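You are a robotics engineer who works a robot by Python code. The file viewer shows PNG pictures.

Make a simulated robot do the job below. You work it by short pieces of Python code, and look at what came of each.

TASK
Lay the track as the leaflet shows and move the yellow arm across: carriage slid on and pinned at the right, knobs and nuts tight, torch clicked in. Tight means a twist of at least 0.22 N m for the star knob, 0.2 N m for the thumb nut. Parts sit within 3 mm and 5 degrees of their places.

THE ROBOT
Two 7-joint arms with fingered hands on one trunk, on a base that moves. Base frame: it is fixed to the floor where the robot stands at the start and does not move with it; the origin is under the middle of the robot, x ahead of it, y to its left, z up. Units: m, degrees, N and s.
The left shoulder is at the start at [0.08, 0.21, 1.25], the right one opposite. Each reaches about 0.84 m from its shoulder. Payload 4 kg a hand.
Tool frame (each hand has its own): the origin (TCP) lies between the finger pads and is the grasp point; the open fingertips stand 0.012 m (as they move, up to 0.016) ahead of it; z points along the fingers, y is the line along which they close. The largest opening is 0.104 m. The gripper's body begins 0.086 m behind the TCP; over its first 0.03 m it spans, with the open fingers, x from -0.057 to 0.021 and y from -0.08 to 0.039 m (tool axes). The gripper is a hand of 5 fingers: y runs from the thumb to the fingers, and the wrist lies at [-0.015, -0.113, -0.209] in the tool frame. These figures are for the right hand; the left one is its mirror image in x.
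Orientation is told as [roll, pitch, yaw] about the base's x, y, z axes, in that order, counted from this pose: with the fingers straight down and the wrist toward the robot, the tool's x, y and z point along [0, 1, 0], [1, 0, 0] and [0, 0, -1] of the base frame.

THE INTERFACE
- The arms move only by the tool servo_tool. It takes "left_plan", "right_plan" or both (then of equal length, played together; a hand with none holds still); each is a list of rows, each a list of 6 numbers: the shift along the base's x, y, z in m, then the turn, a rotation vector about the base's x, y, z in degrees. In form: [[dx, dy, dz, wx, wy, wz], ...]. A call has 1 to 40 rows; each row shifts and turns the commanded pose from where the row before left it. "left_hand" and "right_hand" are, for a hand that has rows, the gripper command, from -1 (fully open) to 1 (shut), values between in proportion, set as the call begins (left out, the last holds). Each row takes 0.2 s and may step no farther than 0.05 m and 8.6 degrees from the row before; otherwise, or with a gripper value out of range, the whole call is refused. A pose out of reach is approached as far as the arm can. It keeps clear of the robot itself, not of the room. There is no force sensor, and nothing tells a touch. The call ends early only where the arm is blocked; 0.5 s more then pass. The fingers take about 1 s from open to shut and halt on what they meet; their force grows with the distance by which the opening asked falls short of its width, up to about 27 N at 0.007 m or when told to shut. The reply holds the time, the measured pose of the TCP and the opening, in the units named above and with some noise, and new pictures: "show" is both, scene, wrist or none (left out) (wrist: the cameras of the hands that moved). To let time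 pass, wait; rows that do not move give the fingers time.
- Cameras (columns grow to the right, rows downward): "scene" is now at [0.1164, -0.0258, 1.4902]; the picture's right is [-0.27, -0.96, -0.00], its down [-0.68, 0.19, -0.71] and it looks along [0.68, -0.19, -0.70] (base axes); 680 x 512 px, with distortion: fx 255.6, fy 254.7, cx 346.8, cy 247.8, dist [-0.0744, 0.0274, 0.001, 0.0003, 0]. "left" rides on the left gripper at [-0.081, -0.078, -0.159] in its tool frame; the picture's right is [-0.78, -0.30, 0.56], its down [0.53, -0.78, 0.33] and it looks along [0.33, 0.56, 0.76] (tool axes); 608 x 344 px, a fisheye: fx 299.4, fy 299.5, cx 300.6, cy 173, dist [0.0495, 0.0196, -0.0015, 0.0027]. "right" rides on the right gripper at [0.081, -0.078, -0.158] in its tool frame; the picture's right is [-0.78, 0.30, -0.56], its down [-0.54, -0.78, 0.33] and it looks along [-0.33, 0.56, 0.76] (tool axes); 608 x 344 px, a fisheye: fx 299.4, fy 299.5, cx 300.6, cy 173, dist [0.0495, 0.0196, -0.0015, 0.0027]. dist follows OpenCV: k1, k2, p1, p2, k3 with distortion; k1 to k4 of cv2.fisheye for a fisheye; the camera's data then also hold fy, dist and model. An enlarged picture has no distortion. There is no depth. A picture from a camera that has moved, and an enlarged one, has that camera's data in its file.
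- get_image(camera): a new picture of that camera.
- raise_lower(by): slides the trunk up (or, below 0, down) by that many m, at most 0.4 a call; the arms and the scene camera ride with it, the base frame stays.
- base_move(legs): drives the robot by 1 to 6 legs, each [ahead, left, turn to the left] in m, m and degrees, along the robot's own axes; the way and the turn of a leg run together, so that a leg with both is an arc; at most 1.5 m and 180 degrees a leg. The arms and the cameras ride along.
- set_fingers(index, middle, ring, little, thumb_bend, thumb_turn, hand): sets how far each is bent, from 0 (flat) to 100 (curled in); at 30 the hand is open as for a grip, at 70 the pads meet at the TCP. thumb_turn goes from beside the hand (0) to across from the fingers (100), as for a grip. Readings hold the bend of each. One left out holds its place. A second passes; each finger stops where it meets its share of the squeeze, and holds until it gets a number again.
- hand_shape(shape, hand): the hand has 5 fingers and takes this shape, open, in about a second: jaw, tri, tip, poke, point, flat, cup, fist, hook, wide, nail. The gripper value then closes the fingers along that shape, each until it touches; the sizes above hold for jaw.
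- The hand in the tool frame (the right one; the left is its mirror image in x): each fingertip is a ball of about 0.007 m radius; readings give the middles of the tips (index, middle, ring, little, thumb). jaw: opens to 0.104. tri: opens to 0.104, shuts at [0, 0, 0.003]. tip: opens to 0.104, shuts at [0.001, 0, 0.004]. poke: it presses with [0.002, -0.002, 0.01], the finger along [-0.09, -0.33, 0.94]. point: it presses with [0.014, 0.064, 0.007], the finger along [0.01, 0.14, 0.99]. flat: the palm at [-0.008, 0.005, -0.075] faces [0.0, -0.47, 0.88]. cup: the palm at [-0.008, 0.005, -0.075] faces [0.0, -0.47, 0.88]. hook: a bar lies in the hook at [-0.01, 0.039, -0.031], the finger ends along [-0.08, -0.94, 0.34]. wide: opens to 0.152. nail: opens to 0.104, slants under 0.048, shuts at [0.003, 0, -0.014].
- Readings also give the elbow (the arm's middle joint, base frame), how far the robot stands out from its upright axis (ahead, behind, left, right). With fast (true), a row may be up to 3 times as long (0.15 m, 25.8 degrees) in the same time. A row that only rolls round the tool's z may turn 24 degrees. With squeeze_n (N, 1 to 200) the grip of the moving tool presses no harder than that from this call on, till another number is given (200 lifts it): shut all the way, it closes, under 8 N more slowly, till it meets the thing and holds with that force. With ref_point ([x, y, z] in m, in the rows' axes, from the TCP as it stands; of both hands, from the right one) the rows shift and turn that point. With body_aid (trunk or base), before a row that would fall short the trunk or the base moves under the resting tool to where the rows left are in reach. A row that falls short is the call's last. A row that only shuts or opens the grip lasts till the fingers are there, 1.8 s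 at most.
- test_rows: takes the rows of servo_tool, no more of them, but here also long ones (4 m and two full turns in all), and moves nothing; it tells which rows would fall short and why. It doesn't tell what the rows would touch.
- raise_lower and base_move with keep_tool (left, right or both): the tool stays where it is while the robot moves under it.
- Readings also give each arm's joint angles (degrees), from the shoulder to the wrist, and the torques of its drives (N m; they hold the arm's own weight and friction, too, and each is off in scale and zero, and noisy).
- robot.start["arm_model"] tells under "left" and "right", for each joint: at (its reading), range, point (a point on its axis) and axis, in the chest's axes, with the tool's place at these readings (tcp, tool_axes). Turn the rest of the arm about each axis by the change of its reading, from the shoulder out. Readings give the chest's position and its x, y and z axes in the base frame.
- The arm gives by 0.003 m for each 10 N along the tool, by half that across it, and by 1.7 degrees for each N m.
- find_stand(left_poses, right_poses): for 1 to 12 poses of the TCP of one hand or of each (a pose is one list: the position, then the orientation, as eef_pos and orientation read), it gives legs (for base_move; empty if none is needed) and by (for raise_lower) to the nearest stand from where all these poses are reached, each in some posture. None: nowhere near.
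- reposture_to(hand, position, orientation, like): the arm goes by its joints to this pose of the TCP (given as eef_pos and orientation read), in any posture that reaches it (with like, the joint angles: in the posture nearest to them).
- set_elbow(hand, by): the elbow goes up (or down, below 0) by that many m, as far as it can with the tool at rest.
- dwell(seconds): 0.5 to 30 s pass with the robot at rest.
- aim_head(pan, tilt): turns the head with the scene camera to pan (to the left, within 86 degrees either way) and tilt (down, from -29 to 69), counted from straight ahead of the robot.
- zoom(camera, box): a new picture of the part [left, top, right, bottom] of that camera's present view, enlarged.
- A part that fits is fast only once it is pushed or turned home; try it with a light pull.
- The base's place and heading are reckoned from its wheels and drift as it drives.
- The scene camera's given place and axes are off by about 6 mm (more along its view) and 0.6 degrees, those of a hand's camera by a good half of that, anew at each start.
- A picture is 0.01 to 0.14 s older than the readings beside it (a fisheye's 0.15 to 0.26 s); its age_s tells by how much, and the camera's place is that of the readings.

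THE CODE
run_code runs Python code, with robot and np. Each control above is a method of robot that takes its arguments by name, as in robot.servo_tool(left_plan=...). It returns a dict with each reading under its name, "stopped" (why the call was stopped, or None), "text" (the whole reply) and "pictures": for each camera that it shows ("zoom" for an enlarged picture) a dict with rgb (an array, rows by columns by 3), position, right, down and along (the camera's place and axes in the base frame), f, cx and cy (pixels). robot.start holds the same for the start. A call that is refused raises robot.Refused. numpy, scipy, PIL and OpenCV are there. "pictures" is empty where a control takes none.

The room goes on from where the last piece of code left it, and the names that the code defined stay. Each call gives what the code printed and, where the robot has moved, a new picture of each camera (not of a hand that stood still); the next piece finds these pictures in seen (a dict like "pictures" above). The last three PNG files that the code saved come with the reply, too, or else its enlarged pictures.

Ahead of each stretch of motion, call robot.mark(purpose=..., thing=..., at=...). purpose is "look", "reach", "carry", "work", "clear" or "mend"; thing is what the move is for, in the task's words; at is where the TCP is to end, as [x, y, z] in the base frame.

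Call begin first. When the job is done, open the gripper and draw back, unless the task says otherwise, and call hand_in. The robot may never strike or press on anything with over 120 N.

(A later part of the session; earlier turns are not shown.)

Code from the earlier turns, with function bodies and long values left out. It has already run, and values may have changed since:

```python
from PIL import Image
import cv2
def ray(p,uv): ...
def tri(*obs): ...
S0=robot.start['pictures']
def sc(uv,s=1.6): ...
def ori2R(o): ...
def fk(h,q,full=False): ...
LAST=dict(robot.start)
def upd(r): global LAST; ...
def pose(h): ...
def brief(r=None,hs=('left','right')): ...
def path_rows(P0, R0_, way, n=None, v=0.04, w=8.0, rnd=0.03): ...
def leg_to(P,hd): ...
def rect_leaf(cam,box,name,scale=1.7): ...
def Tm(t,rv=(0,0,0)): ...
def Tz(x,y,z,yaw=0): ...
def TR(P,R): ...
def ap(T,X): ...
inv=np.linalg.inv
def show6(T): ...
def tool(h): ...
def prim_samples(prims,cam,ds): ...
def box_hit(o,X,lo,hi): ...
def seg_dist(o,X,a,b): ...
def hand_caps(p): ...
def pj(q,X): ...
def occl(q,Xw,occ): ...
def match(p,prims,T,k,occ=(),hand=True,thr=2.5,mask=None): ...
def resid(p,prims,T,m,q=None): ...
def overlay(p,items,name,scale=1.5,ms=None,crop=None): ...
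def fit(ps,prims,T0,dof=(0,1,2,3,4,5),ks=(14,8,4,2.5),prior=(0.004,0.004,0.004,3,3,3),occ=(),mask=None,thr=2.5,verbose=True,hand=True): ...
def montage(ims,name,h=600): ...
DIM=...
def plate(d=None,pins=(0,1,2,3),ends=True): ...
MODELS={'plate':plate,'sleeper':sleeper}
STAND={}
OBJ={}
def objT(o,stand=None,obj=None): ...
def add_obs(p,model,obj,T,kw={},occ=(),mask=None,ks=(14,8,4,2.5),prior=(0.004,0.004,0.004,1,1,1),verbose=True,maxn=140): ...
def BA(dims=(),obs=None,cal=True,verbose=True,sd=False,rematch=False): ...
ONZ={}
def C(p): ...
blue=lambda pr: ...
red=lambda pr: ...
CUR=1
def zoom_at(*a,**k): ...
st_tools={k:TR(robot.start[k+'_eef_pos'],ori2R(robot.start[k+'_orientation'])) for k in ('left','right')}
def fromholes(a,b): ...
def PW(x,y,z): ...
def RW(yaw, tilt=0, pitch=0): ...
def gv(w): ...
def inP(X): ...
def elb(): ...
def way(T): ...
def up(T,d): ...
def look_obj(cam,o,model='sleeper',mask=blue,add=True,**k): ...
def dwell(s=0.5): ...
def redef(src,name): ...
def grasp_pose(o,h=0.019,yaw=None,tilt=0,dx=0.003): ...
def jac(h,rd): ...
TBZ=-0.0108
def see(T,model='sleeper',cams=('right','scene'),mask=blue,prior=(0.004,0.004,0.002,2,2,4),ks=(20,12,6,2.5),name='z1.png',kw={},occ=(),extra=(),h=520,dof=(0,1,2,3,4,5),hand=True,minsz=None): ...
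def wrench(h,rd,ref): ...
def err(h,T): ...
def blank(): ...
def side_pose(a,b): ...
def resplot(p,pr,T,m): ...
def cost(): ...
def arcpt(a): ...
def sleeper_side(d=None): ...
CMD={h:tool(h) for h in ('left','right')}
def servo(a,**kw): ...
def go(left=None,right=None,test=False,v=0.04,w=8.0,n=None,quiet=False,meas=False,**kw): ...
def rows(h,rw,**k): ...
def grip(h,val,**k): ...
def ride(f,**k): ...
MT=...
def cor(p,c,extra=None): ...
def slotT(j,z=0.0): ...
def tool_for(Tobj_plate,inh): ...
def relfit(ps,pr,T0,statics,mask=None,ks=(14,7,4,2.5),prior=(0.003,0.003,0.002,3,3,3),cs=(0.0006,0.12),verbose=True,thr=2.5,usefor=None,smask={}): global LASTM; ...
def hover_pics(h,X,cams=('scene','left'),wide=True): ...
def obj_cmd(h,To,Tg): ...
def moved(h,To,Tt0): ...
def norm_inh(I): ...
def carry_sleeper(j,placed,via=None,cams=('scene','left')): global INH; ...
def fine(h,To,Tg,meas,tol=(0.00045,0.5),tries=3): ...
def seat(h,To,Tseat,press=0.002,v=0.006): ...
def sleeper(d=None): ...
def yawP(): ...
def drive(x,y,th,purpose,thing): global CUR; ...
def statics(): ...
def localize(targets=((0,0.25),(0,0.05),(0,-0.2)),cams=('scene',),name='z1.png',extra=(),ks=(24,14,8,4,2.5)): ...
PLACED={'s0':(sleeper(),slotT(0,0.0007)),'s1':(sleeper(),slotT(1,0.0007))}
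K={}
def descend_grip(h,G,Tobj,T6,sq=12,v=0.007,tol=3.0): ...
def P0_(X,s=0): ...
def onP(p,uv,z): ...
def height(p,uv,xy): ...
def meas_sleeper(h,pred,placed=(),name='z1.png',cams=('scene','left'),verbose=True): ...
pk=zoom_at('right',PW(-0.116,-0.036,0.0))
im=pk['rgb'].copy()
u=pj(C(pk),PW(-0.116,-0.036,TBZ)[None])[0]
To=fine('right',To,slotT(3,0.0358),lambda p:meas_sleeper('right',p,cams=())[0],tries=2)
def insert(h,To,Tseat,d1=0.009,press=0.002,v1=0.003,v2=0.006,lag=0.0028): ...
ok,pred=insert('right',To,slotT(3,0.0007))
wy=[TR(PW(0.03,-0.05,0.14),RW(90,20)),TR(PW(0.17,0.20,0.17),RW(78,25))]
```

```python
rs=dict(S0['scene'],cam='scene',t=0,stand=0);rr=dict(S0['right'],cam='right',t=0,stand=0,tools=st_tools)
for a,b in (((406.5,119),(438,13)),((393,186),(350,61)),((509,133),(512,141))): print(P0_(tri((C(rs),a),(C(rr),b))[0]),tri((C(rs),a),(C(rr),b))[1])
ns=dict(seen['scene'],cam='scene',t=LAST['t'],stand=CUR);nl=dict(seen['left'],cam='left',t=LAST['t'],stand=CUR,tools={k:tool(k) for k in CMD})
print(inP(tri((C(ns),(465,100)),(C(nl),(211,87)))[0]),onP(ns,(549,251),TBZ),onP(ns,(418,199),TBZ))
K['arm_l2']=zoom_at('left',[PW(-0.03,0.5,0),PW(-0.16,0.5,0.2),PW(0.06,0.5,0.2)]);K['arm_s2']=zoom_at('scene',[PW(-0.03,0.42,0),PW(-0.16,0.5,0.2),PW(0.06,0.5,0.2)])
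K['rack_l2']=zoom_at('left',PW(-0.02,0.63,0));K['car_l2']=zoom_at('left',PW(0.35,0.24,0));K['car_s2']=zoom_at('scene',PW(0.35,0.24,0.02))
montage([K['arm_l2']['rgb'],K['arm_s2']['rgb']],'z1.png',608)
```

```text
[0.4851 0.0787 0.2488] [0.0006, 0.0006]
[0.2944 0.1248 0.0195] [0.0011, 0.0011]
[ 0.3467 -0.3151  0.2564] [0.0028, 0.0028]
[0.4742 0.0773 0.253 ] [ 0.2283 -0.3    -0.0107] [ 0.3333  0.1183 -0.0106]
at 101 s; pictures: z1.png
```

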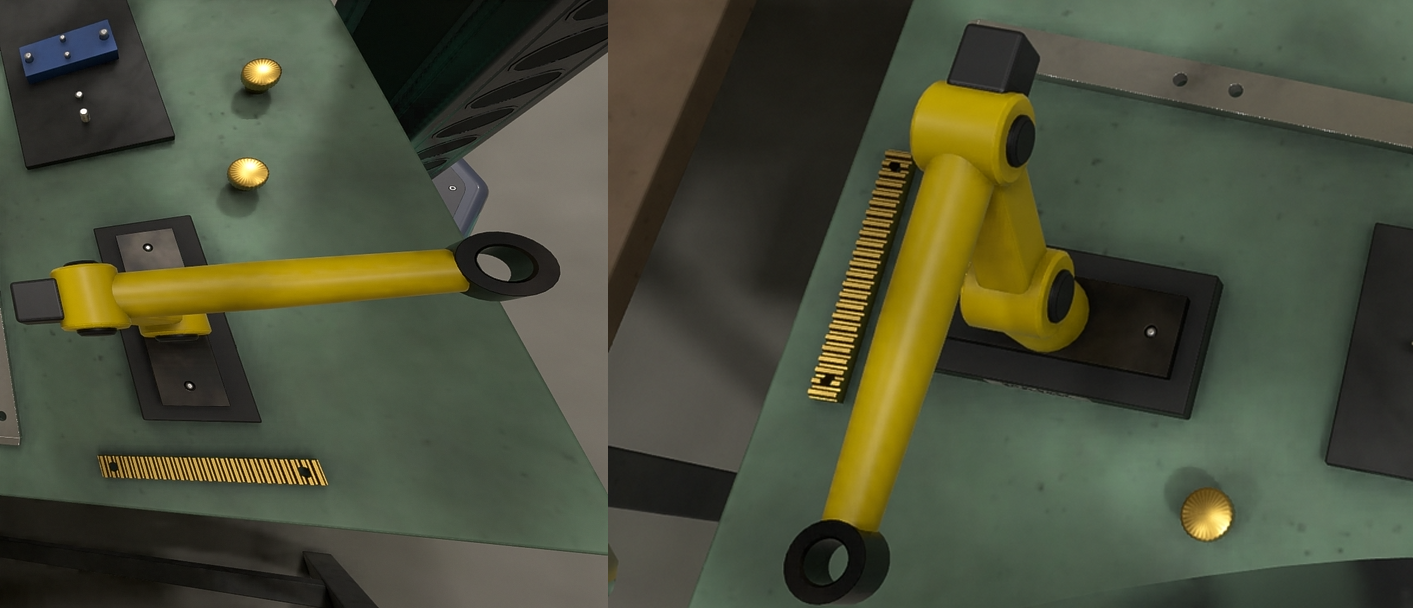

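```python
G4=grasp_pose('S4',h=0.0165,yaw=100,tilt=25,dx=0.002)
robot.mark(purpose='reach',thing='blue sleeper',at=list(G4[:3,3]))
wy=[TR(PW(0.04,-0.04,0.16),RW(88,21)),TR(PW(0.19,0.16,0.21),RW(78,24)),TR(PW(0.38,0.215,0.22),RW(70,25))]
t=go(right=wy,test=True)
if 'every row' in t['text']: r=go(right=wy,right_hand=gv(0.058),squeeze_n=12)
blank()
```

```text
18 rows: every row is in reach
right 
right t 106.6 err [-0.01, 0.36, 0.03, 0.03, 0.91, 0.03] w 0.0577 q [-32.5, 44.2, 46.6, 89.5, -1.3, -89.9, -82.8] elbow [0.027, 0.2, 0.262]
at 107 s; pictures: scene, right, z0.png
```

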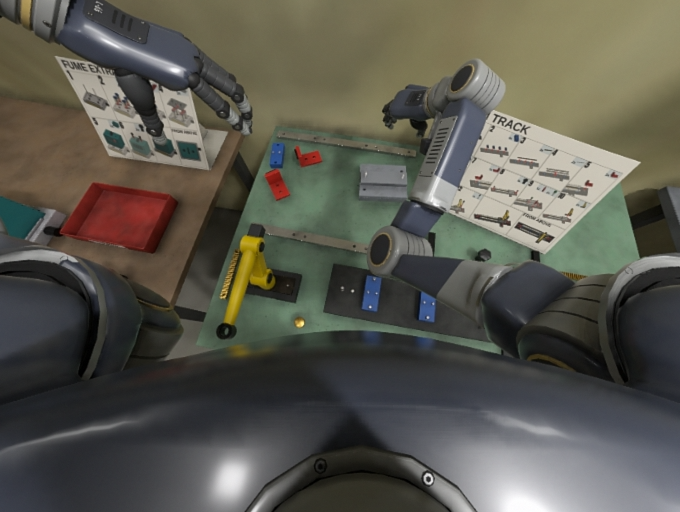

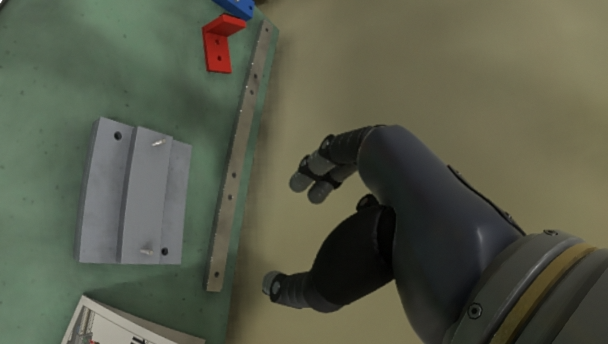

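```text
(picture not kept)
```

```python
dwell();K['car_r']=zoom_at('right',PW(0.35,0.24,0.02),minsz=1.7);K['frail_r']=zoom_at('right',[PW(0.51,0.15,0),PW(0.51,0.6,0)])
YEL=[((-0.165,0.505,0.17),(0.045,0.505,0.19),0.022),((0.06,0.505,0.195),(-0.025,0.505,0.06),0.028)]
def armpts(h,rd=None):
    rd=rd or LAST;P,R,pts=fk(h,rd[h+'_joint angles'],True);Cx=np.array(rd['chest axes']).T;c=np.array(rd['chest position'])
    T=TR(rd[h+'_eef_pos'],ori2R(rd[h+'_orientation']))
    return [inP(x) for x in (Cx@pts[1]+c,np.array(rd[h+'_elbow']),Cx@pts[5]+c,ap(T,[0,0.01,-0.08]),ap(T,MT[h][:3,3]),T[:3,3])]
def segd(a,b,c,d):
    t=np.linspace(0,1,25)[:,None];A=np.array(a)+t*(np.array(b)-a);B=np.array(c)+t*(np.array(d)-c);return np.linalg.norm(A[:,None]-B[None],axis=2).min()
def clear(h,shift=(0,0,0)):
    s,e,w,k,cm,t=[x+shift for x in armpts(h)]
    return {n:round(min(segd(a,b,c,d)-r-rr for c,d,rr in YEL),3) for n,a,b,r in (('upper',s,e,0.06),('fore',e,w,0.055),('hand',w,k,0.055),('cam',cm,cm,0.03),('tips',t,k,0.06))}
drive(-0.25,0.27,40,'reach','blue sleeper')
print(clear('right',(0,0,-0.1)),clear('left',(0,0,-0.1)));elb()
ps=localize(targets=((0,0.28),),cams=('scene',),extra=[zoom_at('left',PW(0,0.25,0),minsz=1.5)])
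```

```text
stopped None base [0.556, -0.1832, 21.2] chest z 1.3492
{'upper': np.float64(0.067), 'fore': np.float64(0.046), 'hand': np.float64(0.114), 'cam': np.float64(0.073), 'tips': np.float64(0.117)} {'upper': np.float64(0.188), 'fore': np.float64(0.314), 'hand': np.float64(0.205), 'cam': np.float64(0.308), 'tips': np.float64(0.141)}
elbows (plate frame) [-0.408  0.77   0.444] [-0.007  0.356  0.264]
fit [('scene', 117, 0.85), ('left', 380, 0.23)] sd [0.05, 0.05, 0.01] moved [-1.36, 2.11, -0.0, 0.0, 0.0, 0.12]
fit [('scene', 118, 0.88), ('left', 373, 0.16)] sd [0.07, 0.1, 0.17, 0.02, 0.02, 0.01] moved [0.24, -0.42, -0.79, 0.0, 0.01, 0.01]
base in plate frame [-0.244   0.2717] 40.11231134031955
at 110 s; pictures: scene, right, left, z1.png
```

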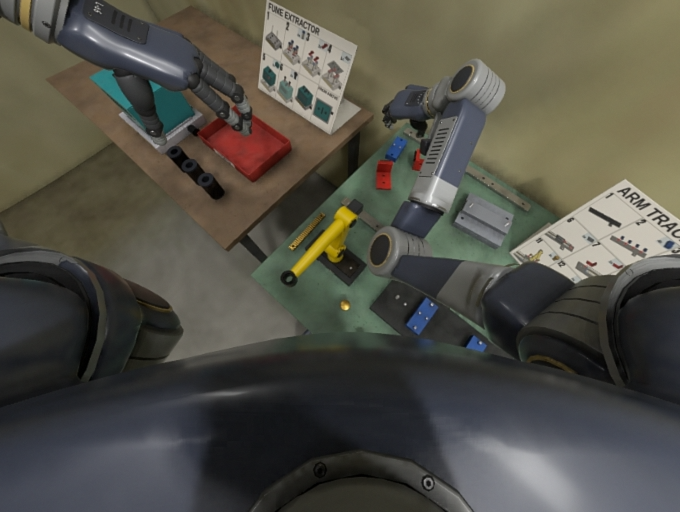

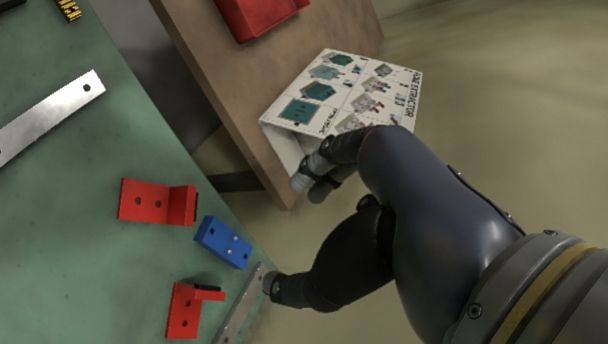

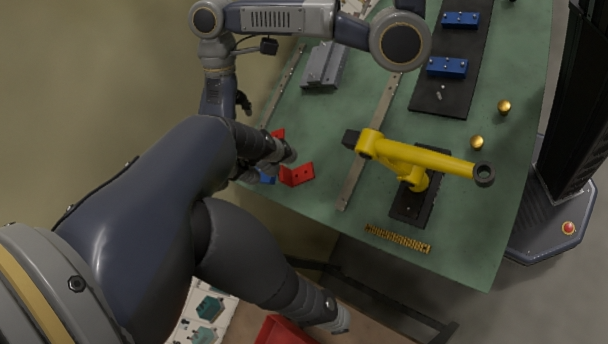

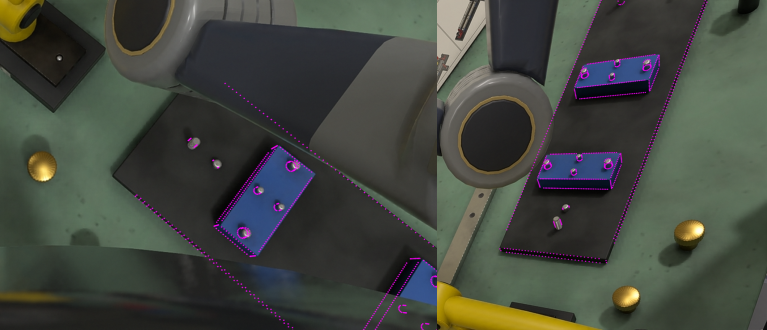

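```python
K['stop2_r2']=zoom_at('right',PW(0.27,0.57,0.01));K['stop1_r2']=zoom_at('right',PW(0.42,0.52,0.01));K['rack_l3']=zoom_at('left',PW(-0.02,0.63,0));K['rack_s']=zoom_at('scene',PW(-0.02,0.63,0));K['stop2_l']=zoom_at('left',PW(0.27,0.57,0.01))
montage([K['stop2_r2']['rgb'],K['stop1_r']['rgb']],'z1.png',608)
montage([K['stop1_s']['rgb'],K['rack_l3']['rgb']],'z2.png',513)
```

```text
at 110 s; pictures: z1.png, z2.png
```

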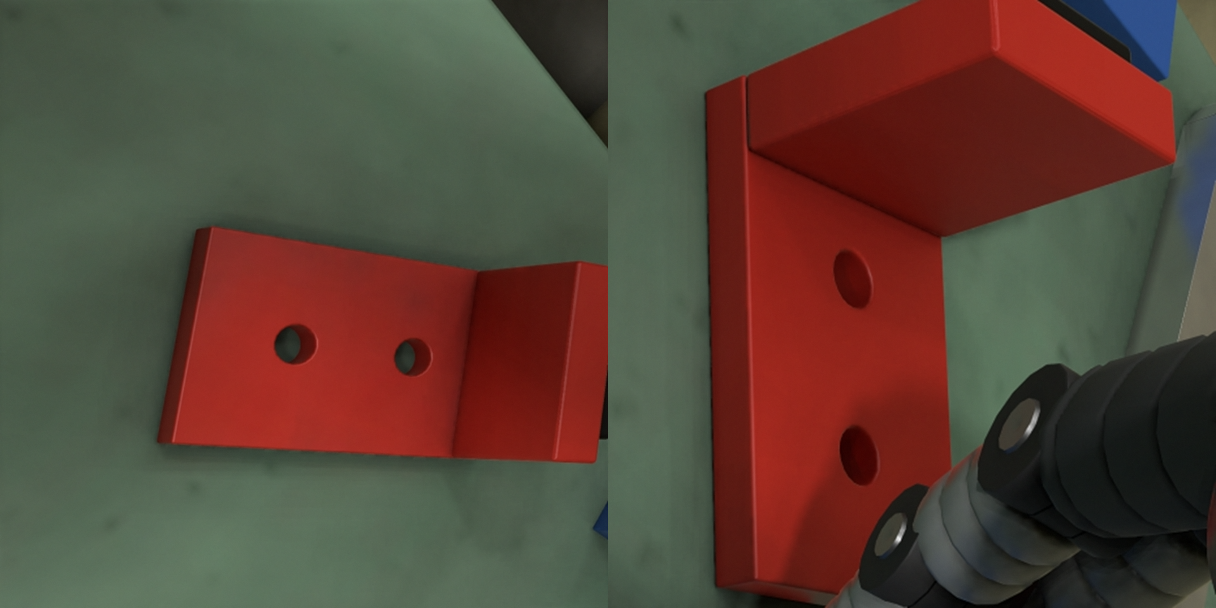

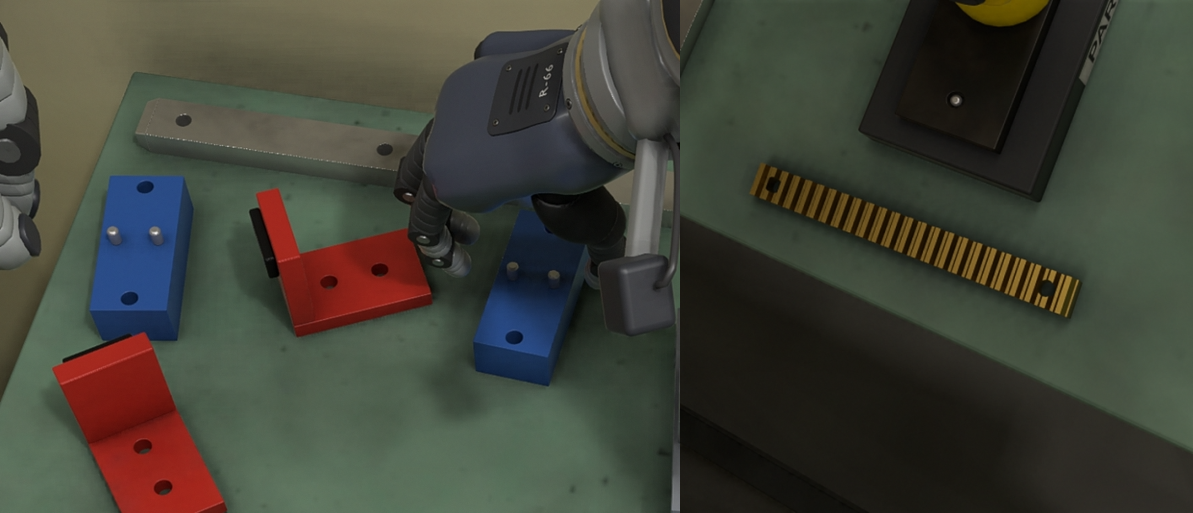

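```python
p=K['stop2_r2'];zt=TBZ+0.008
h_out,h_in=onP(p,(296,344),zt),onP(p,(413,356),zt);cA,cB,cC,cD=[onP(p,u,zt) for u in ((212,227),(173,443),(478,272),(454,457))]
ex=(h_in-h_out)/np.linalg.norm(h_in-h_out);print(np.linalg.norm(h_in-h_out),[(round((c-h_out)@ex,4),round(np.cross(ex,c-h_out)[2],4)) for c in (cA,cB,cC,cD)],height(p,(557,461),cD[:2]))
OBJ['T2']=Tz(h_out[0],h_out[1],TBZ,np.degrees(np.arctan2(ex[1],ex[0])))
p=K['stop1_s'];a,b=onP(p,(380,269),zt),onP(p,(329,282),zt);OBJ['T1']=Tz(a[0],a[1],TBZ,np.degrees(np.arctan2(*(b-a)[[1,0]])))
print(show6(OBJ['T1']),show6(OBJ['T2']))
p=K['stop1_r'];q=onP(p,(749-608,150),zt);print(height(p,(996-608,50),q[:2]),ap(inv(OBJ['T1']),q),ap(inv(OBJ['T1']),onP(p,(745-608,77),zt)))
```

```text
0.02777799174611048 [(np.float64(-0.0216), np.float64(0.0238)), (np.float64(-0.0218), np.float64(-0.0237)), (np.float64(0.0417), np.float64(0.0231)), (np.float64(0.0419), np.float64(-0.024))] [0.3239 0.5678 0.0411]
[431.28, 485.58, -10.8, 0.0, 0.0, 119.05] [276.07, 560.79, -10.8, 0.0, 0.0, 38.31]
[0.3915 0.5106 0.0405] [0.0409 0.0225 0.0083] [0.052  0.0227 0.0082]
at 110 s; pictures: none, as the robot has not moved
```

```python
DIM.update(t0=-0.022,t1=0.052,tw=0.0238,tb=0.008,tu=0.042,th=0.052,tr=0.0045,td=0.028)
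def stop(d=None):
    d=d or DIM
    return [('box',(d['t0'],-d['tw'],0),(d['t1'],d['tw'],d['tb']),(30,20,3)),('box',(d['tu'],-d['tw'],d['tb']),(d['t1'],d['tw'],d['th']),(4,20,20)),('circ',(0,0,d['tb']),d['tr'],20),('circ',(d['td'],0,d['tb']),d['tr'],20),('occ',(d['t1'],-0.017,0.03),(d['t1']+0.004,0.017,0.05))]
MODELS['stop']=stop;ONZ['T1']=ONZ['T2']=TBZ
for p in ps: add_obs(p,'plate','plate',STAND[CUR],occ=[(STAND[CUR]@T,m) for m,T in PLACED.values()],ks=(4,2.5),verbose=False) if p['cam']=='left' else None
for o,ks_ in (('T1',('stop1_r','stop1_s','stop1_r2','stops_s')),('T2',('stop2_r2','stop2_r','stop1_s','stops_s','stop2_l'))):
    for k in ks_: add_obs(K[k],'stop',o,STAND[K[k]['stand']]@OBJ[o],mask=red,prior=(0.003,0.003,0.002,0.5,0.5,1),verbose=False)
_=look_obj('right','S4');_=look_obj('scene','S4')
_=BA(dims=('t0','t1','tw','tb','tu','th','tr','td'));print(show6(OBJ['T1']),show6(OBJ['T2']),show6(OBJ['S4']))
G4=grasp_pose('S4',h=0.0165,yaw=100,tilt=25,dx=0.002)
Q=up(G4,0.185);Q[:3,3]-=STAND[CUR][:3,:3]@[0.01,0.003,0]
t=go(right=Q,test=True)
if 'every row' in t['text']:
    r=go(right=Q,right_hand=gv(0.054));print(clear('right',(0,0,-0.1)))
blank()
```

```text
fit [('right', 237, 0.08)] sd [0.17, 0.07, 0.19, 0.08, 0.06, 0.03] moved [-0.14, 0.01, -0.4, -0.23, 0.1, 0.08]
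fit [('scene', 236, 0.08)] sd [0.81, 0.2, 0.86, 0.18, 0.13, 0.07] moved [-0.51, -0.34, 0.59, -0.22, -0.01, 0.05]
BA median px 0.22 worst (0.66, 18)
  scene [-3.33 -2.65 -2.9  -0.67  0.06 -0.51] sd [0.4  0.36 0.63 0.03 0.03 0.03]
  left [ 0.58  1.5   5.56 -0.19 -0.02 -0.18] sd [0.46 0.4  0.55 0.03 0.04 0.03]
  right [ 1.87 -2.16 -4.81  0.29 -0.11  0.01] sd [0.42 0.16 0.48 0.03 0.03 0.03]
  dims {'t0': (-21.87, np.float64(0.07)), 't1': (52.4, np.float64(0.13)), 'tw': (23.82, np.float64(0.03)), 'tb': (7.56, np.float64(0.06)), 'tu': (41.26, np.float64(0.07)), 'th': (51.65, np.float64(0.08)), 'tr': (4.52, np.float64(0.03)), 'td': (27.91, np.float64(0.09))}
  noise max [0.42 0.24 0.31 0.08 0.07 0.08]
[432.81, 487.18, -10.84, -0.14, -0.09, 118.42] [276.52, 561.51, -10.84, 0.03, -0.07, 37.76] [414.46, 611.73, -10.78, -0.05, 0.0, 10.47]
5 rows: every row is in reach
right 
right t 111.6 err [0.11, -0.81, 1.35, -0.56, 0.78, 0.23] w 0.0533 q [-16.3, 59.4, 43.4, 51.6, -4.1, -71.7, -88.4] elbow [0.078, 0.378, 0.321]
{'upper': np.float64(0.043), 'fore': np.float64(0.046), 'hand': np.float64(0.218), 'cam': np.float64(0.163), 'tips': np.float64(0.24)}
at 112 s; pictures: scene, right, z0.png
```

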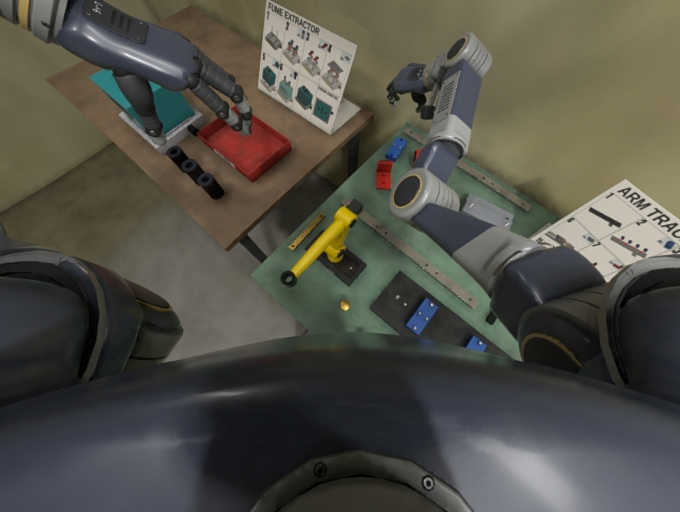

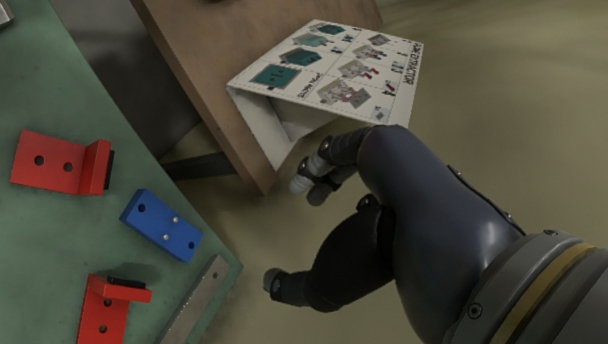

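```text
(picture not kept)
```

```python
ride(robot.raise_lower,by=-0.10);print(clear('right'),clear('left'))
wy=[up(G4,0.06),up(G4,0.022)]
t=go(right=wy,test=True)
if 'every row' in t['text']:
    r=go(right=wy,v=0.02);dwell();print(clear('right'))
    T6,ps=see(STAND[CUR]@OBJ['S4'],prior=(0.003,0.003,0.001,.5,.5,2),h=450,dof=(0,1,5),cams=('right','scene'))
```

```text
stopped None base [0.556, -0.1832, 21.2] chest z 1.2479
{'upper': np.float64(0.044), 'fore': np.float64(0.046), 'hand': np.float64(0.217), 'cam': np.float64(0.163), 'tips': np.float64(0.24)} {'upper': np.float64(0.186), 'fore': np.float64(0.311), 'hand': np.float64(0.206), 'cam': np.float64(0.31), 'tips': np.float64(0.142)}
2 rows: every row is in reach
right 
right t 116.3 err [-0.36, -1.09, 2.36, -0.47, 0.8, 0.23] w 0.0533 q [-13.0, 57.1, 43.6, 41.7, -1.3, -61.8, -92.1] elbow [0.085, 0.366, 0.214]
{'upper': np.float64(0.055), 'fore': np.float64(0.056), 'hand': np.float64(0.218), 'cam': np.float64(0.179), 'tips': np.float64(0.261)}
fit [('right', 172, 0.34), ('scene', 140, 0.48)] sd [0.02, 0.01, 0.03] moved [1.52, -0.2, 0.0, 0.0, 0.0, -0.01]
at 117 s; pictures: scene, right, left, z1.png
```

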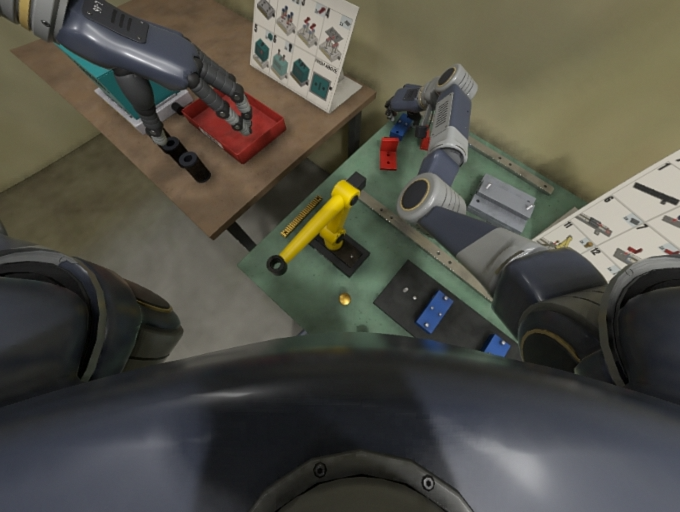

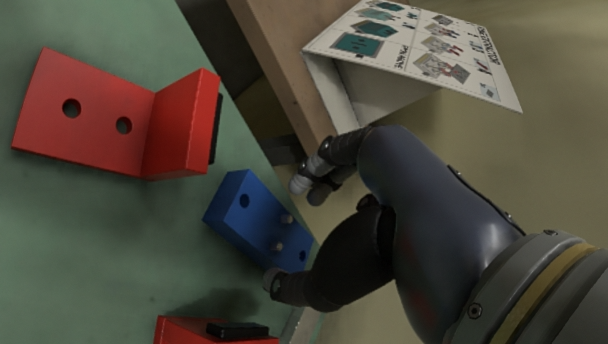

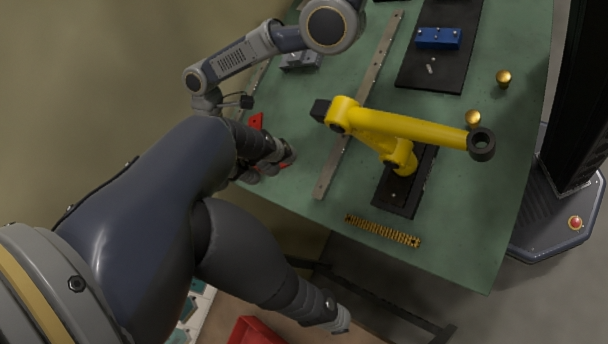

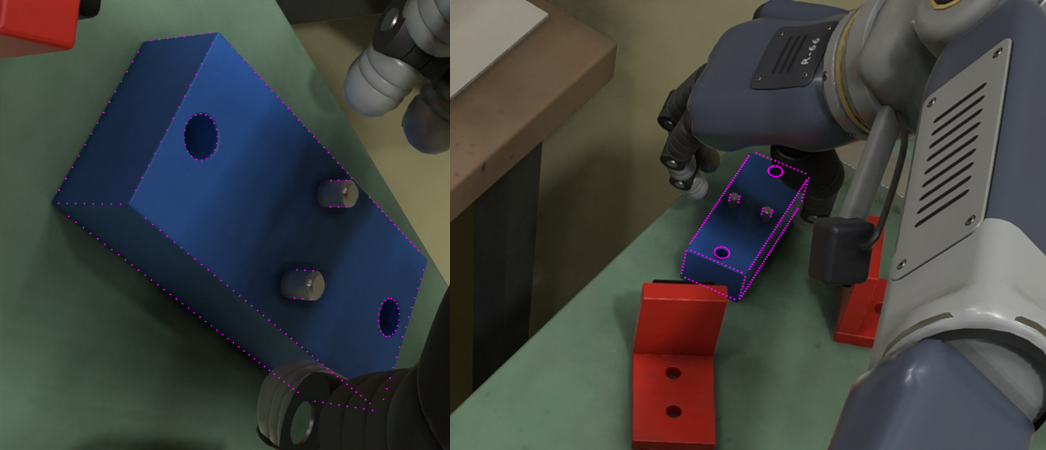

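```python
ok=descend_grip('right',G4,STAND[CUR]@OBJ['S4'],T6)
if ok:
    T7,ps=see(T6,prior=(0.003,0.003,0.001,2,2,4),name=None,cams=('right',));INH=norm_inh(inv(tool('right'))@T7);print('in hand',show6(INH),show6(inv(T6)@T7))
K['rack_l4']=zoom_at('left',PW(-0.02,0.625,0));K['rack_s4']=zoom_at('scene',PW(-0.02,0.625,0))
montage([K['rack_l4']['rgb'],K['rack_s4']['rgb']],'z1.png',608)
Image.fromarray(K['rack_r']['rgb']).resize((1000,1000),Image.LANCZOS).crop((0,0,1000,600)).save('z2.png')
```

```text
down err [0.42, -0.81, 0.26, -0.47, 0.8, 0.24] [2.6 2.1 0.3]
grip 0.0363 [57.0, 57.0, 98.0, 99.0, 56.0, 100.0] [[7.7, 24.0, 4.1], [-7.6, 24.3, 4.4], [-25.2, -6.9, -59.4], [-35.3, -8.3, -66.4], [0.3, -26.7, 2.9]]
fit [('right', 123, 0.23)] sd [0.08, 0.08, 0.1, 0.07, 0.08, 0.06] moved [-1.02, -1.31, -0.05, 0.07, 0.17, 0.11]
in hand [6.03, -0.45, 14.79, 179.72, 24.3, 0.14] [-1.02, -1.31, -0.05, 0.07, 0.17, 0.11]
at 120 s; pictures: scene, right, z1.png, z2.png
```

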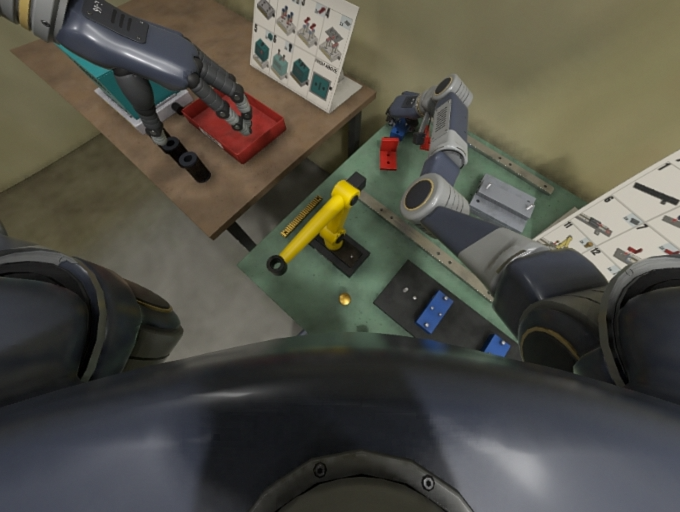

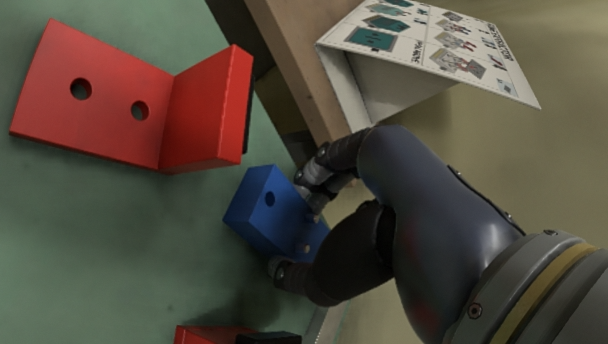

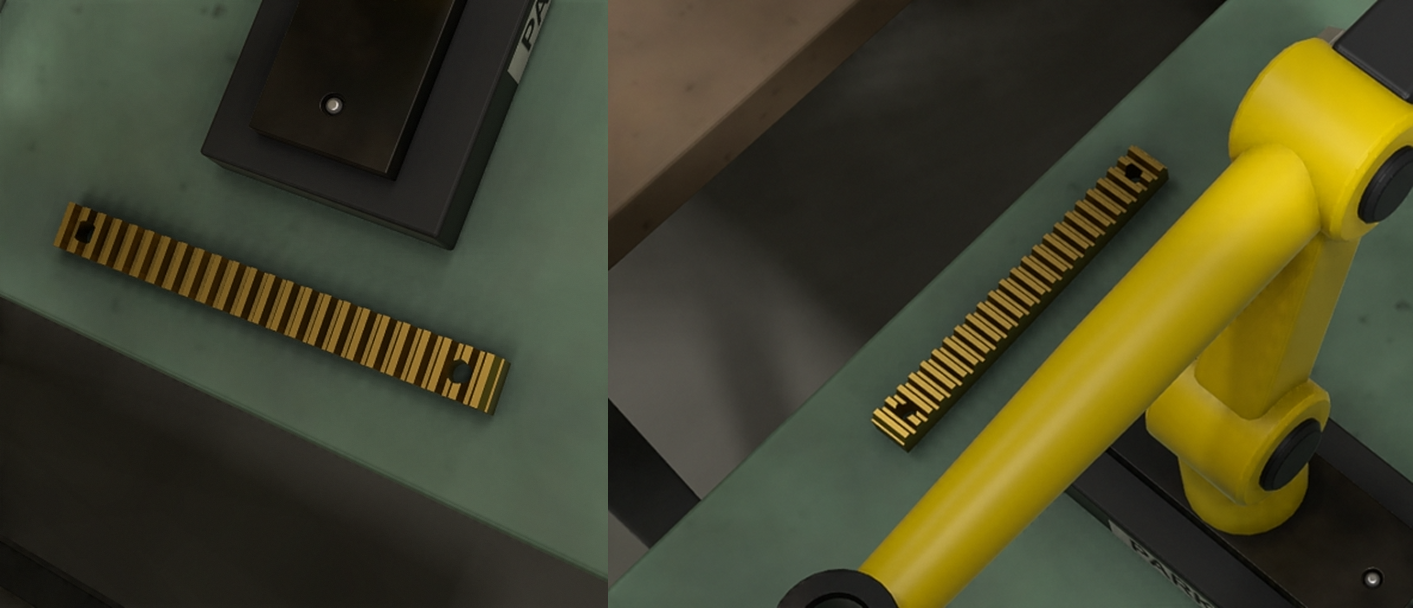

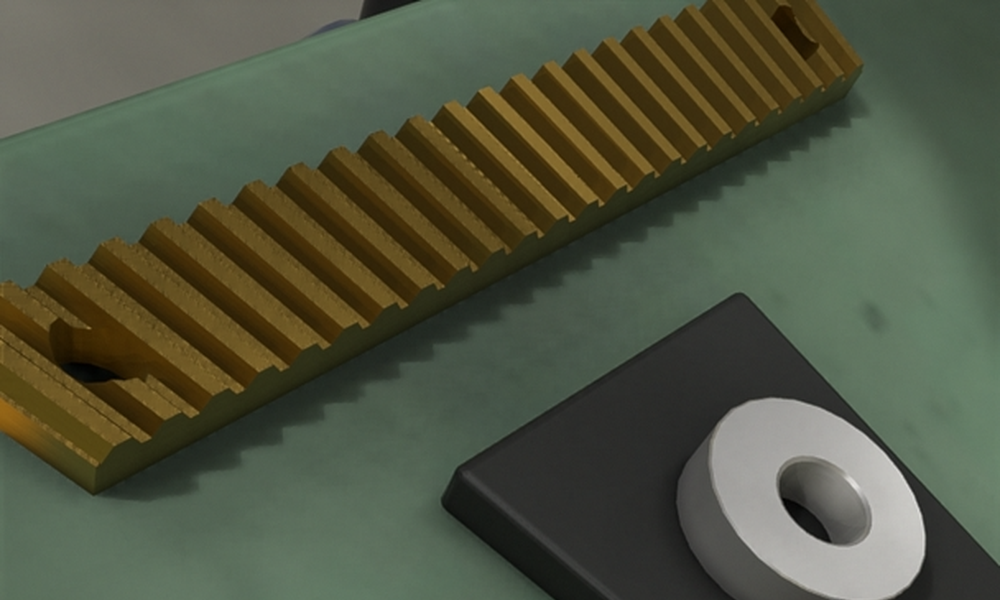

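```python
p=K['rack_r'];s_=1000/608;f_=lambda u:sc(u,s_)
a=onP(p,f_((95,494)),TBZ);b=onP(p,f_((851,88)),TBZ);ex=(b-a)/np.linalg.norm(b-a);print(a,b,np.linalg.norm(b-a))
def onside(p,uv,a,ex):
    q=C(p);o=P0_(q['position'],p['stand']);d=ray(q,uv)[0]@STAND[p['stand']][:3,:3];n=np.array([-ex[1],ex[0],0]);X=o+d*((a-o)@n)/(d@n);return round((X-a)@ex*1000,2),round((X[2]-TBZ)*1000,2)
print([onside(p,f_(u),a,ex) for u in ((97,463),(114,446),(127,440),(140,443),(160,423),(211,397),(257,371),(302,348),(552,220),(618,188),(863,64))])
Tr=Tz(*a,np.degrees(np.arctan2(ex[1],ex[0])))
for z in (0.009,0.012): print([ (ap(inv(Tr),onP(p,f_(u),TBZ+z))*1000).round(1) for u in ((52,262),(105,240),(252,181),(447,101))])
p=K['rack_l4'];print([onP(p,u,TBZ+0.010) for u in ((85,230),(459,371))],[onP(p,u,TBZ) for u in ((201,153),(455,250))])
p=K['rack_s4'];print([onP(p,u,TBZ+0.010) for u in ((1135-608,171),(906-608,411))]) if False else None
k=513/608;print([onP(p,np.array(u)*k,TBZ+0.010) for u in ((1135-608,171),(906-608,411))])
```

```text
[-0.1872 -0.2264 -0.011 ] [-0.1884 -0.0747 -0.011 ] 0.1516685185808175
[(np.float64(-0.07), np.float64(8.18)), (np.float64(1.87), np.float64(10.37)), (np.float64(3.45), np.float64(10.18)), (np.float64(5.21), np.float64(7.51)), (np.float64(7.53), np.float64(10.15)), (np.float64(14.14), np.float64(10.03)), (np.float64(20.32), np.float64(10.66)), (np.float64(26.77), np.float64(10.58)), (np.float64(69.64), np.float64(10.13)), (np.float64(83.77), np.float64(9.34)), (np.float64(149.45), np.float64(7.9))]
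[array([15.8, 16.6,  9. ]), array([22.1, 16.6,  9. ]), array([41.3, 16.5,  9. ]), array([72.5, 16.5,  9. ])]
[array([14.4, 15.5, 12. ]), array([20.6, 15.5, 12. ]), array([39.5, 15.4, 12. ]), array([70.1, 15.4, 12. ])]
[array([ 0.0509,  0.6329, -0.0008]), array([-0.0772,  0.6288, -0.0009])] [array([ 0.0272,  0.5936, -0.0108]), array([-0.061 ,  0.5951, -0.0109])]
[array([ 0.0524,  0.6315, -0.0008]), array([-0.0764,  0.6263, -0.0009])]
at 120 s; pictures: none, as the robot has not moved
```

```python
DIM.update(rl=0.0747,rw=0.008,rb=0.0078,rh=0.0104,rp=0.00625,rt=0.00085)
def rack(d=None):
    d=d or DIM;L,W=d['rl'],d['rw'];m=[('occ',(-L,-W,0),(L,W,d['rb']))]
    for s in(-1,1):
        m+=[('line',(-L,s*W,0),(L,s*W,0),60,[(0,s,0)]),('line',(s*L,-W,0),(s*L,W,0),8,[(s,0,0)]),('line',(s*L,-W,d['rb']),(s*L,W,d['rb']),8)]
        for t in(-1,1): m+=[('line',(s*L,t*W,0),(s*L,t*W,d['rb']),5,[(s,0,0),(0,t,0)])]
    for k in range(24):
        x=(k-11.5)*d['rp']
        for s in(-1,1):
            m+=[('line',(x-0.0004,s*W,d['rh']),(x+0.0004,s*W,d['rh']),1)]
            if 3<=k<=20 or k in(0,23): m+=[('line',(x+s*d['rt'],-W,d['rh']),(x+s*d['rt'],W,d['rh']),2)]
    return m
MODELS['rack']=rack
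gold=lambda pr:(pr[...,0]>pr[...,2]*1.7+6)&(pr[...,0]>pr[...,1]*0.98)
OBJ['R1']=Tz(-0.1958,-0.1515,TBZ,90.45);OBJ['R2']=Tz(-0.0127,0.630,TBZ,2.0);ONZ['R1']=ONZ['R2']=TBZ
for o,ks_ in (('R1',('rack_r','rack_r2')),('R2',('rack_l','rack_l2','rack_l3','rack_l4','rack_s','rack_s4'))):
    for k in ks_: add_obs(K[k],'rack',o,STAND[K[k]['stand']]@OBJ[o],mask=gold,prior=(0.002,0.002,0.001,0.3,0.3,0.6),ks=(5,3,2),verbose=True)
_=BA(dims=('rl','rw','rb','rh','rp','rt'),cal=False);print(show6(OBJ['R1']),show6(OBJ['R2']))
montage([overlay(K[k],[(rack(),STAND[K[k]['stand']]@OBJ[o])],None) for k,o in (('rack_r','R1'),('rack_l4','R2'))],'z1.png',800)
```

```text
fit [('right', 126, 0.23)] sd [0.16, 0.09, 0.2, 0.22, 0.1, 0.04] moved [-0.85, -0.39, 0.13, -0.21, 0.43, -0.06]
fit [('right', 139, 0.29)] sd [0.14, 0.08, 0.24, 0.26, 0.12, 0.04] moved [0.27, 0.29, -0.18, 0.03, 0.07, -0.28]
fit [('left', 144, 0.26)] sd [0.04, 0.06, 0.36, 0.22, 0.23, 0.04] moved [0.43, 0.37, 1.11, -0.29, 0.27, 0.1]
fit [('left', 206, 0.32)] sd [0.04, 0.05, 0.31, 0.22, 0.23, 0.04] moved [0.19, 1.04, -2.25, -0.25, -0.07, 0.15]
fit [('left', 120, 0.33)] sd [0.26, 0.07, 0.72, 0.3, 0.2, 0.04] moved [-0.77, 0.37, 2.0, 0.01, -0.86, 0.04]
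fit [('left', 158, 0.23)] sd [0.18, 0.06, 0.44, 0.27, 0.14, 0.03] moved [-0.02, 1.2, 0.09, -0.0, 0.53, 0.02]
fit [('scene', 223, 0.2)] sd [0.16, 0.24, 0.58, 0.25, 0.2, 0.09] moved [0.44, 0.07, -0.92, -0.26, 0.34, 0.26]
fit [('scene', 223, 0.24)] sd [0.17, 0.25, 0.53, 0.24, 0.18, 0.09] moved [0.79, -0.21, -0.98, -0.38, 0.42, 0.3]
BA median px 0.21 worst (1.33, 85)
  dims {'rl': (74.53, np.float64(0.07)), 'rw': (8.03, np.float64(0.02)), 'rb': (7.85, np.float64(0.24)), 'rh': (10.78, np.float64(0.17)), 'rp': (6.21, np.float64(0.01)), 'rt': (1.06, np.float64(0.02))}
  noise max [0.41 0.24 0.34 0.08 0.07 0.08]
[-195.51, -151.43, -10.81, -0.01, -0.01, 90.12] [-12.18, 630.54, -10.86, -0.01, -0.06, 2.05]
at 120 s; pictures: z1.png
```

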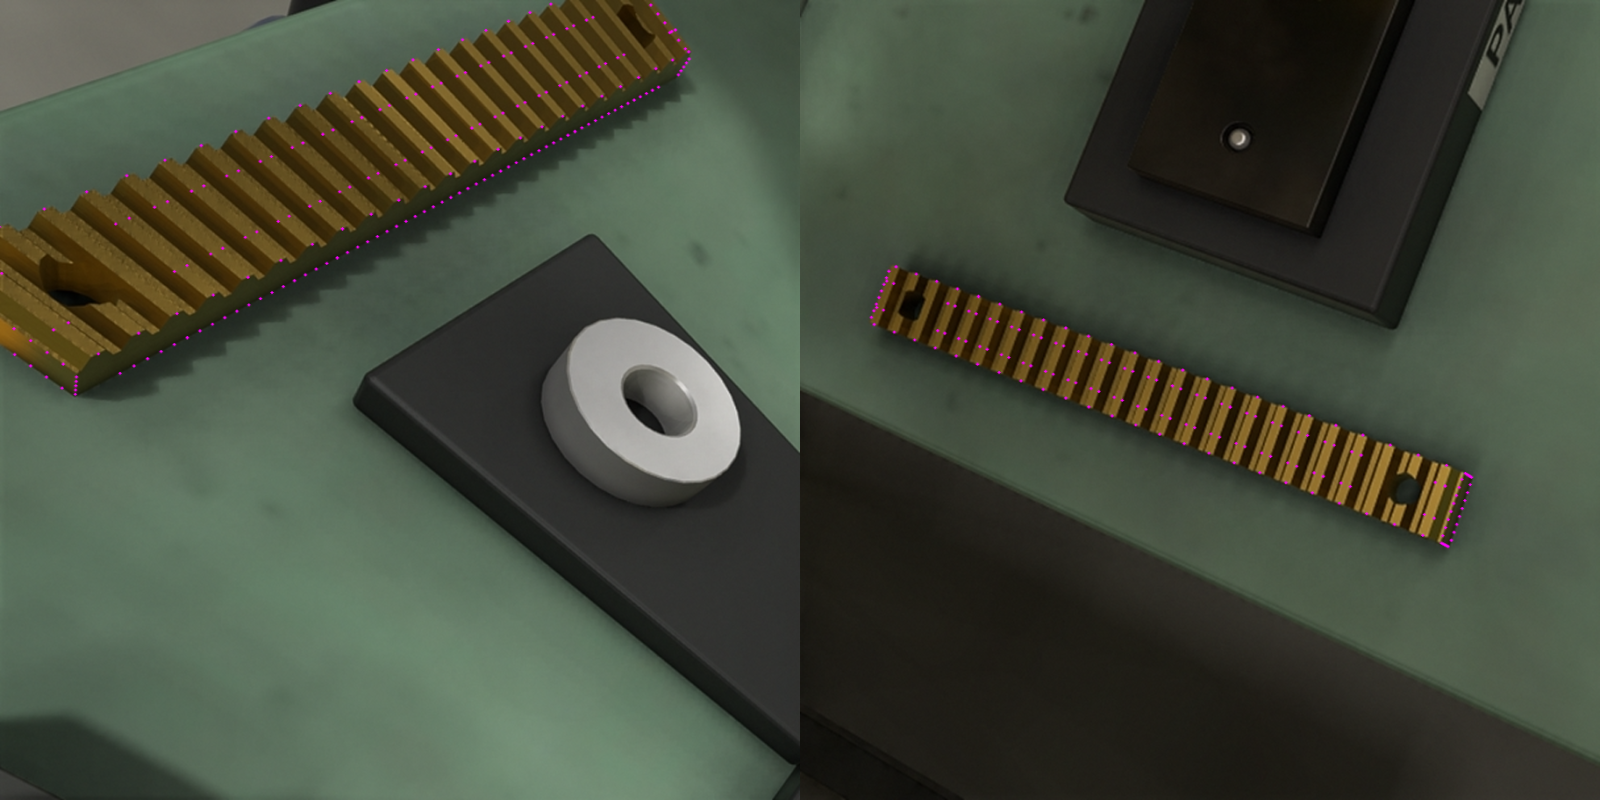

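```python
def rack_grasp(o,yaw,h=0.0125,tilt=0,dx=0):
    return grasp_pose(o,h=h,yaw=yaw,tilt=tilt,dx=dx)
GL=rack_grasp('R2',-90)
robot.mark(purpose='reach',thing='rack',at=list(GL[:3,3]))
r=upd(robot.hand_shape(shape='tri',hand='left'))
wl=[TR(PW(-0.03,0.645,0.24),RW(-70)),TR(PW(-0.012,0.635,0.10),GL[:3,:3])]
wr=[up(CMD['right'],0.085)]
t=go(left=wl,right=wr,test=True)
if 'every row' in t['text']:
    r=go(left=wl,right=wr,left_hand=gv(0.027));dwell();print(clear('left'),clear('right'),LAST['left_fingertips'])
    T6,ps=see(STAND[CUR]@OBJ['R2'],model='rack',mask=gold,prior=(0.002,0.002,0.001,.5,.5,1),h=450,dof=(0,1,5),cams=('left','scene'),ks=(12,6,3))
```

```text
9 rows: every row is in reach
left 
left t 123.9 err [1.5, -2.86, -3.9, -0.2, 0.22, 0.13] w 0.0285 q [41.0, 63.7, -77.1, 84.1, 99.5, -97.0, -84.5] elbow [-0.297, 0.752, 0.249]
right t 123.9 err [-0.64, -1.15, 2.23, -0.47, 0.8, 0.24] w 0.0353 q [-14.3, 61.2, 43.1, 47.4, -4.4, -69.9, -88.8] elbow [0.087, 0.378, 0.227]
{'upper': np.float64(0.154), 'fore': np.float64(0.188), 'hand': np.float64(0.041), 'cam': np.float64(0.165), 'tips': np.float64(0.036)} {'upper': np.float64(0.046), 'fore': np.float64(0.05), 'hand': np.float64(0.231), 'cam': np.float64(0.174), 'tips': np.float64(0.252)} [[-0.0081, 0.0201, 0.0045], [0.0086, 0.0202, 0.0041], [0.0247, -0.0068, -0.0554], [0.0363, -0.0082, -0.0616], [0.0002, -0.0208, 0.0032]]
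fit [('left', 153, 0.38), ('scene', 220, 0.97)] sd [0.04, 0.03, 0.04] moved [0.4, -0.1, 0.0, 0.0, 0.0, 0.15]
at 124 s; pictures: scene, right, left, z1.png
```

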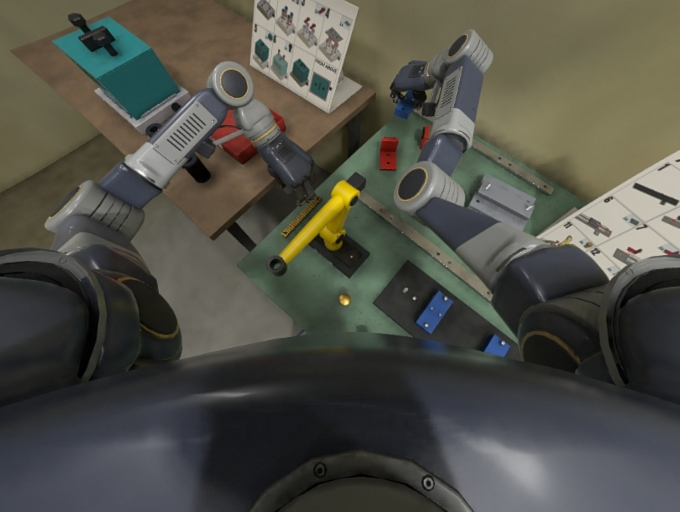

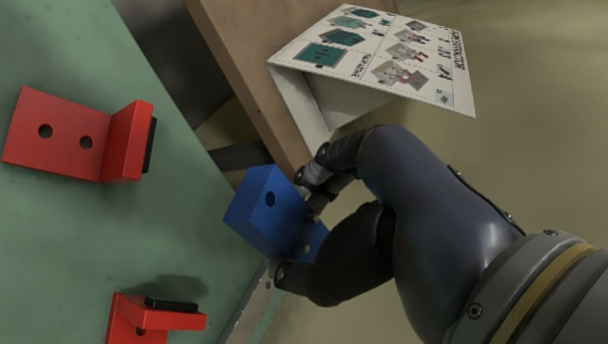

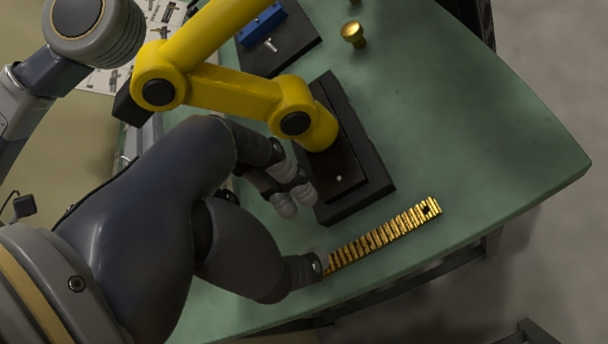

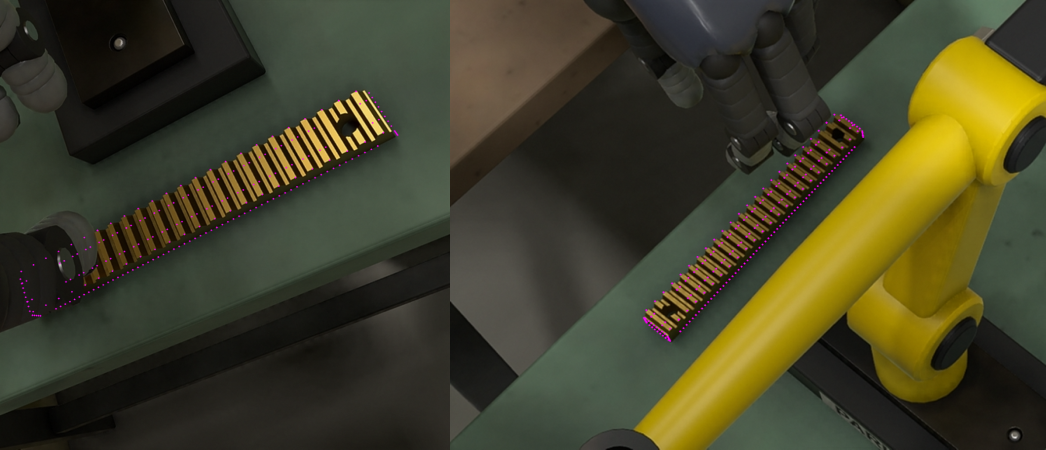

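```python
def sync(*hs):
    for h in hs: CMD[h]=tool(h)
sync('left','right')
add_obs(ps[0],'rack','R2',STAND[CUR]@OBJ['R2'],mask=gold,prior=(0.002,0.002,0.002,0.3,0.3,0.6),ks=(12,6,3,2))
p=zoom_at('left',PW(0,0.27,0));add_obs(p,'plate','plate',STAND[CUR],occ=[(STAND[CUR]@T,m) for m,T in PLACED.values()],ks=(6,3))
_=BA();GL=rack_grasp('R2',-90)
r=go(left=up(GL,0.022),v=0.025);dwell()
T6,ps=see(STAND[CUR]@OBJ['R2'],model='rack',mask=gold,prior=(0.002,0.002,0.001,.5,.5,1),h=500,dof=(0,1,5),cams=('left','scene'),ks=(10,5,3))
print(inP(ap(tool('left'),LAST['left_fingertips'])))
```

```text
fit [('left', 149, 0.2)] sd [0.1, 0.08, 0.26, 0.19, 0.23, 0.07] moved [-0.19, -0.96, -3.52, -0.97, -0.1, 0.23]
fit [('left', 104, 0.18)] sd [0.39, 0.6, 0.79, 0.16, 0.1, 0.08] moved [1.83, 0.03, 0.81, -0.07, 0.35, 0.08]
BA median px 0.22 worst (2.31, 85)
  scene [-3.78 -2.69 -2.65 -0.68  0.08 -0.49] sd [0.36 0.34 0.59 0.02 0.03 0.03]
  left [-0.04  1.78  6.03 -0.18  0.07 -0.18] sd [0.39 0.35 0.49 0.03 0.03 0.03]
  right [ 1.59 -2.12 -4.47  0.28 -0.11  0.01] sd [0.41 0.16 0.45 0.03 0.03 0.03]
  noise max [0.33 0.26 0.29 0.07 0.07 0.11]
left t 125.6 err [-0.95, -1.64, -0.06, -0.07, -0.11, -0.2] w 0.0285 q [42.1, 56.8, -83.0, 79.6, 93.0, -91.6, -92.3] elbow [-0.307, 0.734, 0.221]
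fit [('left', 106, 0.51), ('scene', 108, 1.25)] sd [0.03, 0.06, 0.08] moved [0.03, -0.38, 0.0, 0.0, 0.0, 0.16]
[[-0.0215  0.6102  0.0195]
 [-0.0048  0.6106  0.02  ]
 [ 0.0103  0.6381  0.0795]
 [ 0.0219  0.6399  0.0857]
 [-0.0145  0.6513  0.0209]]
at 126 s; pictures: scene, left, z1.png
```

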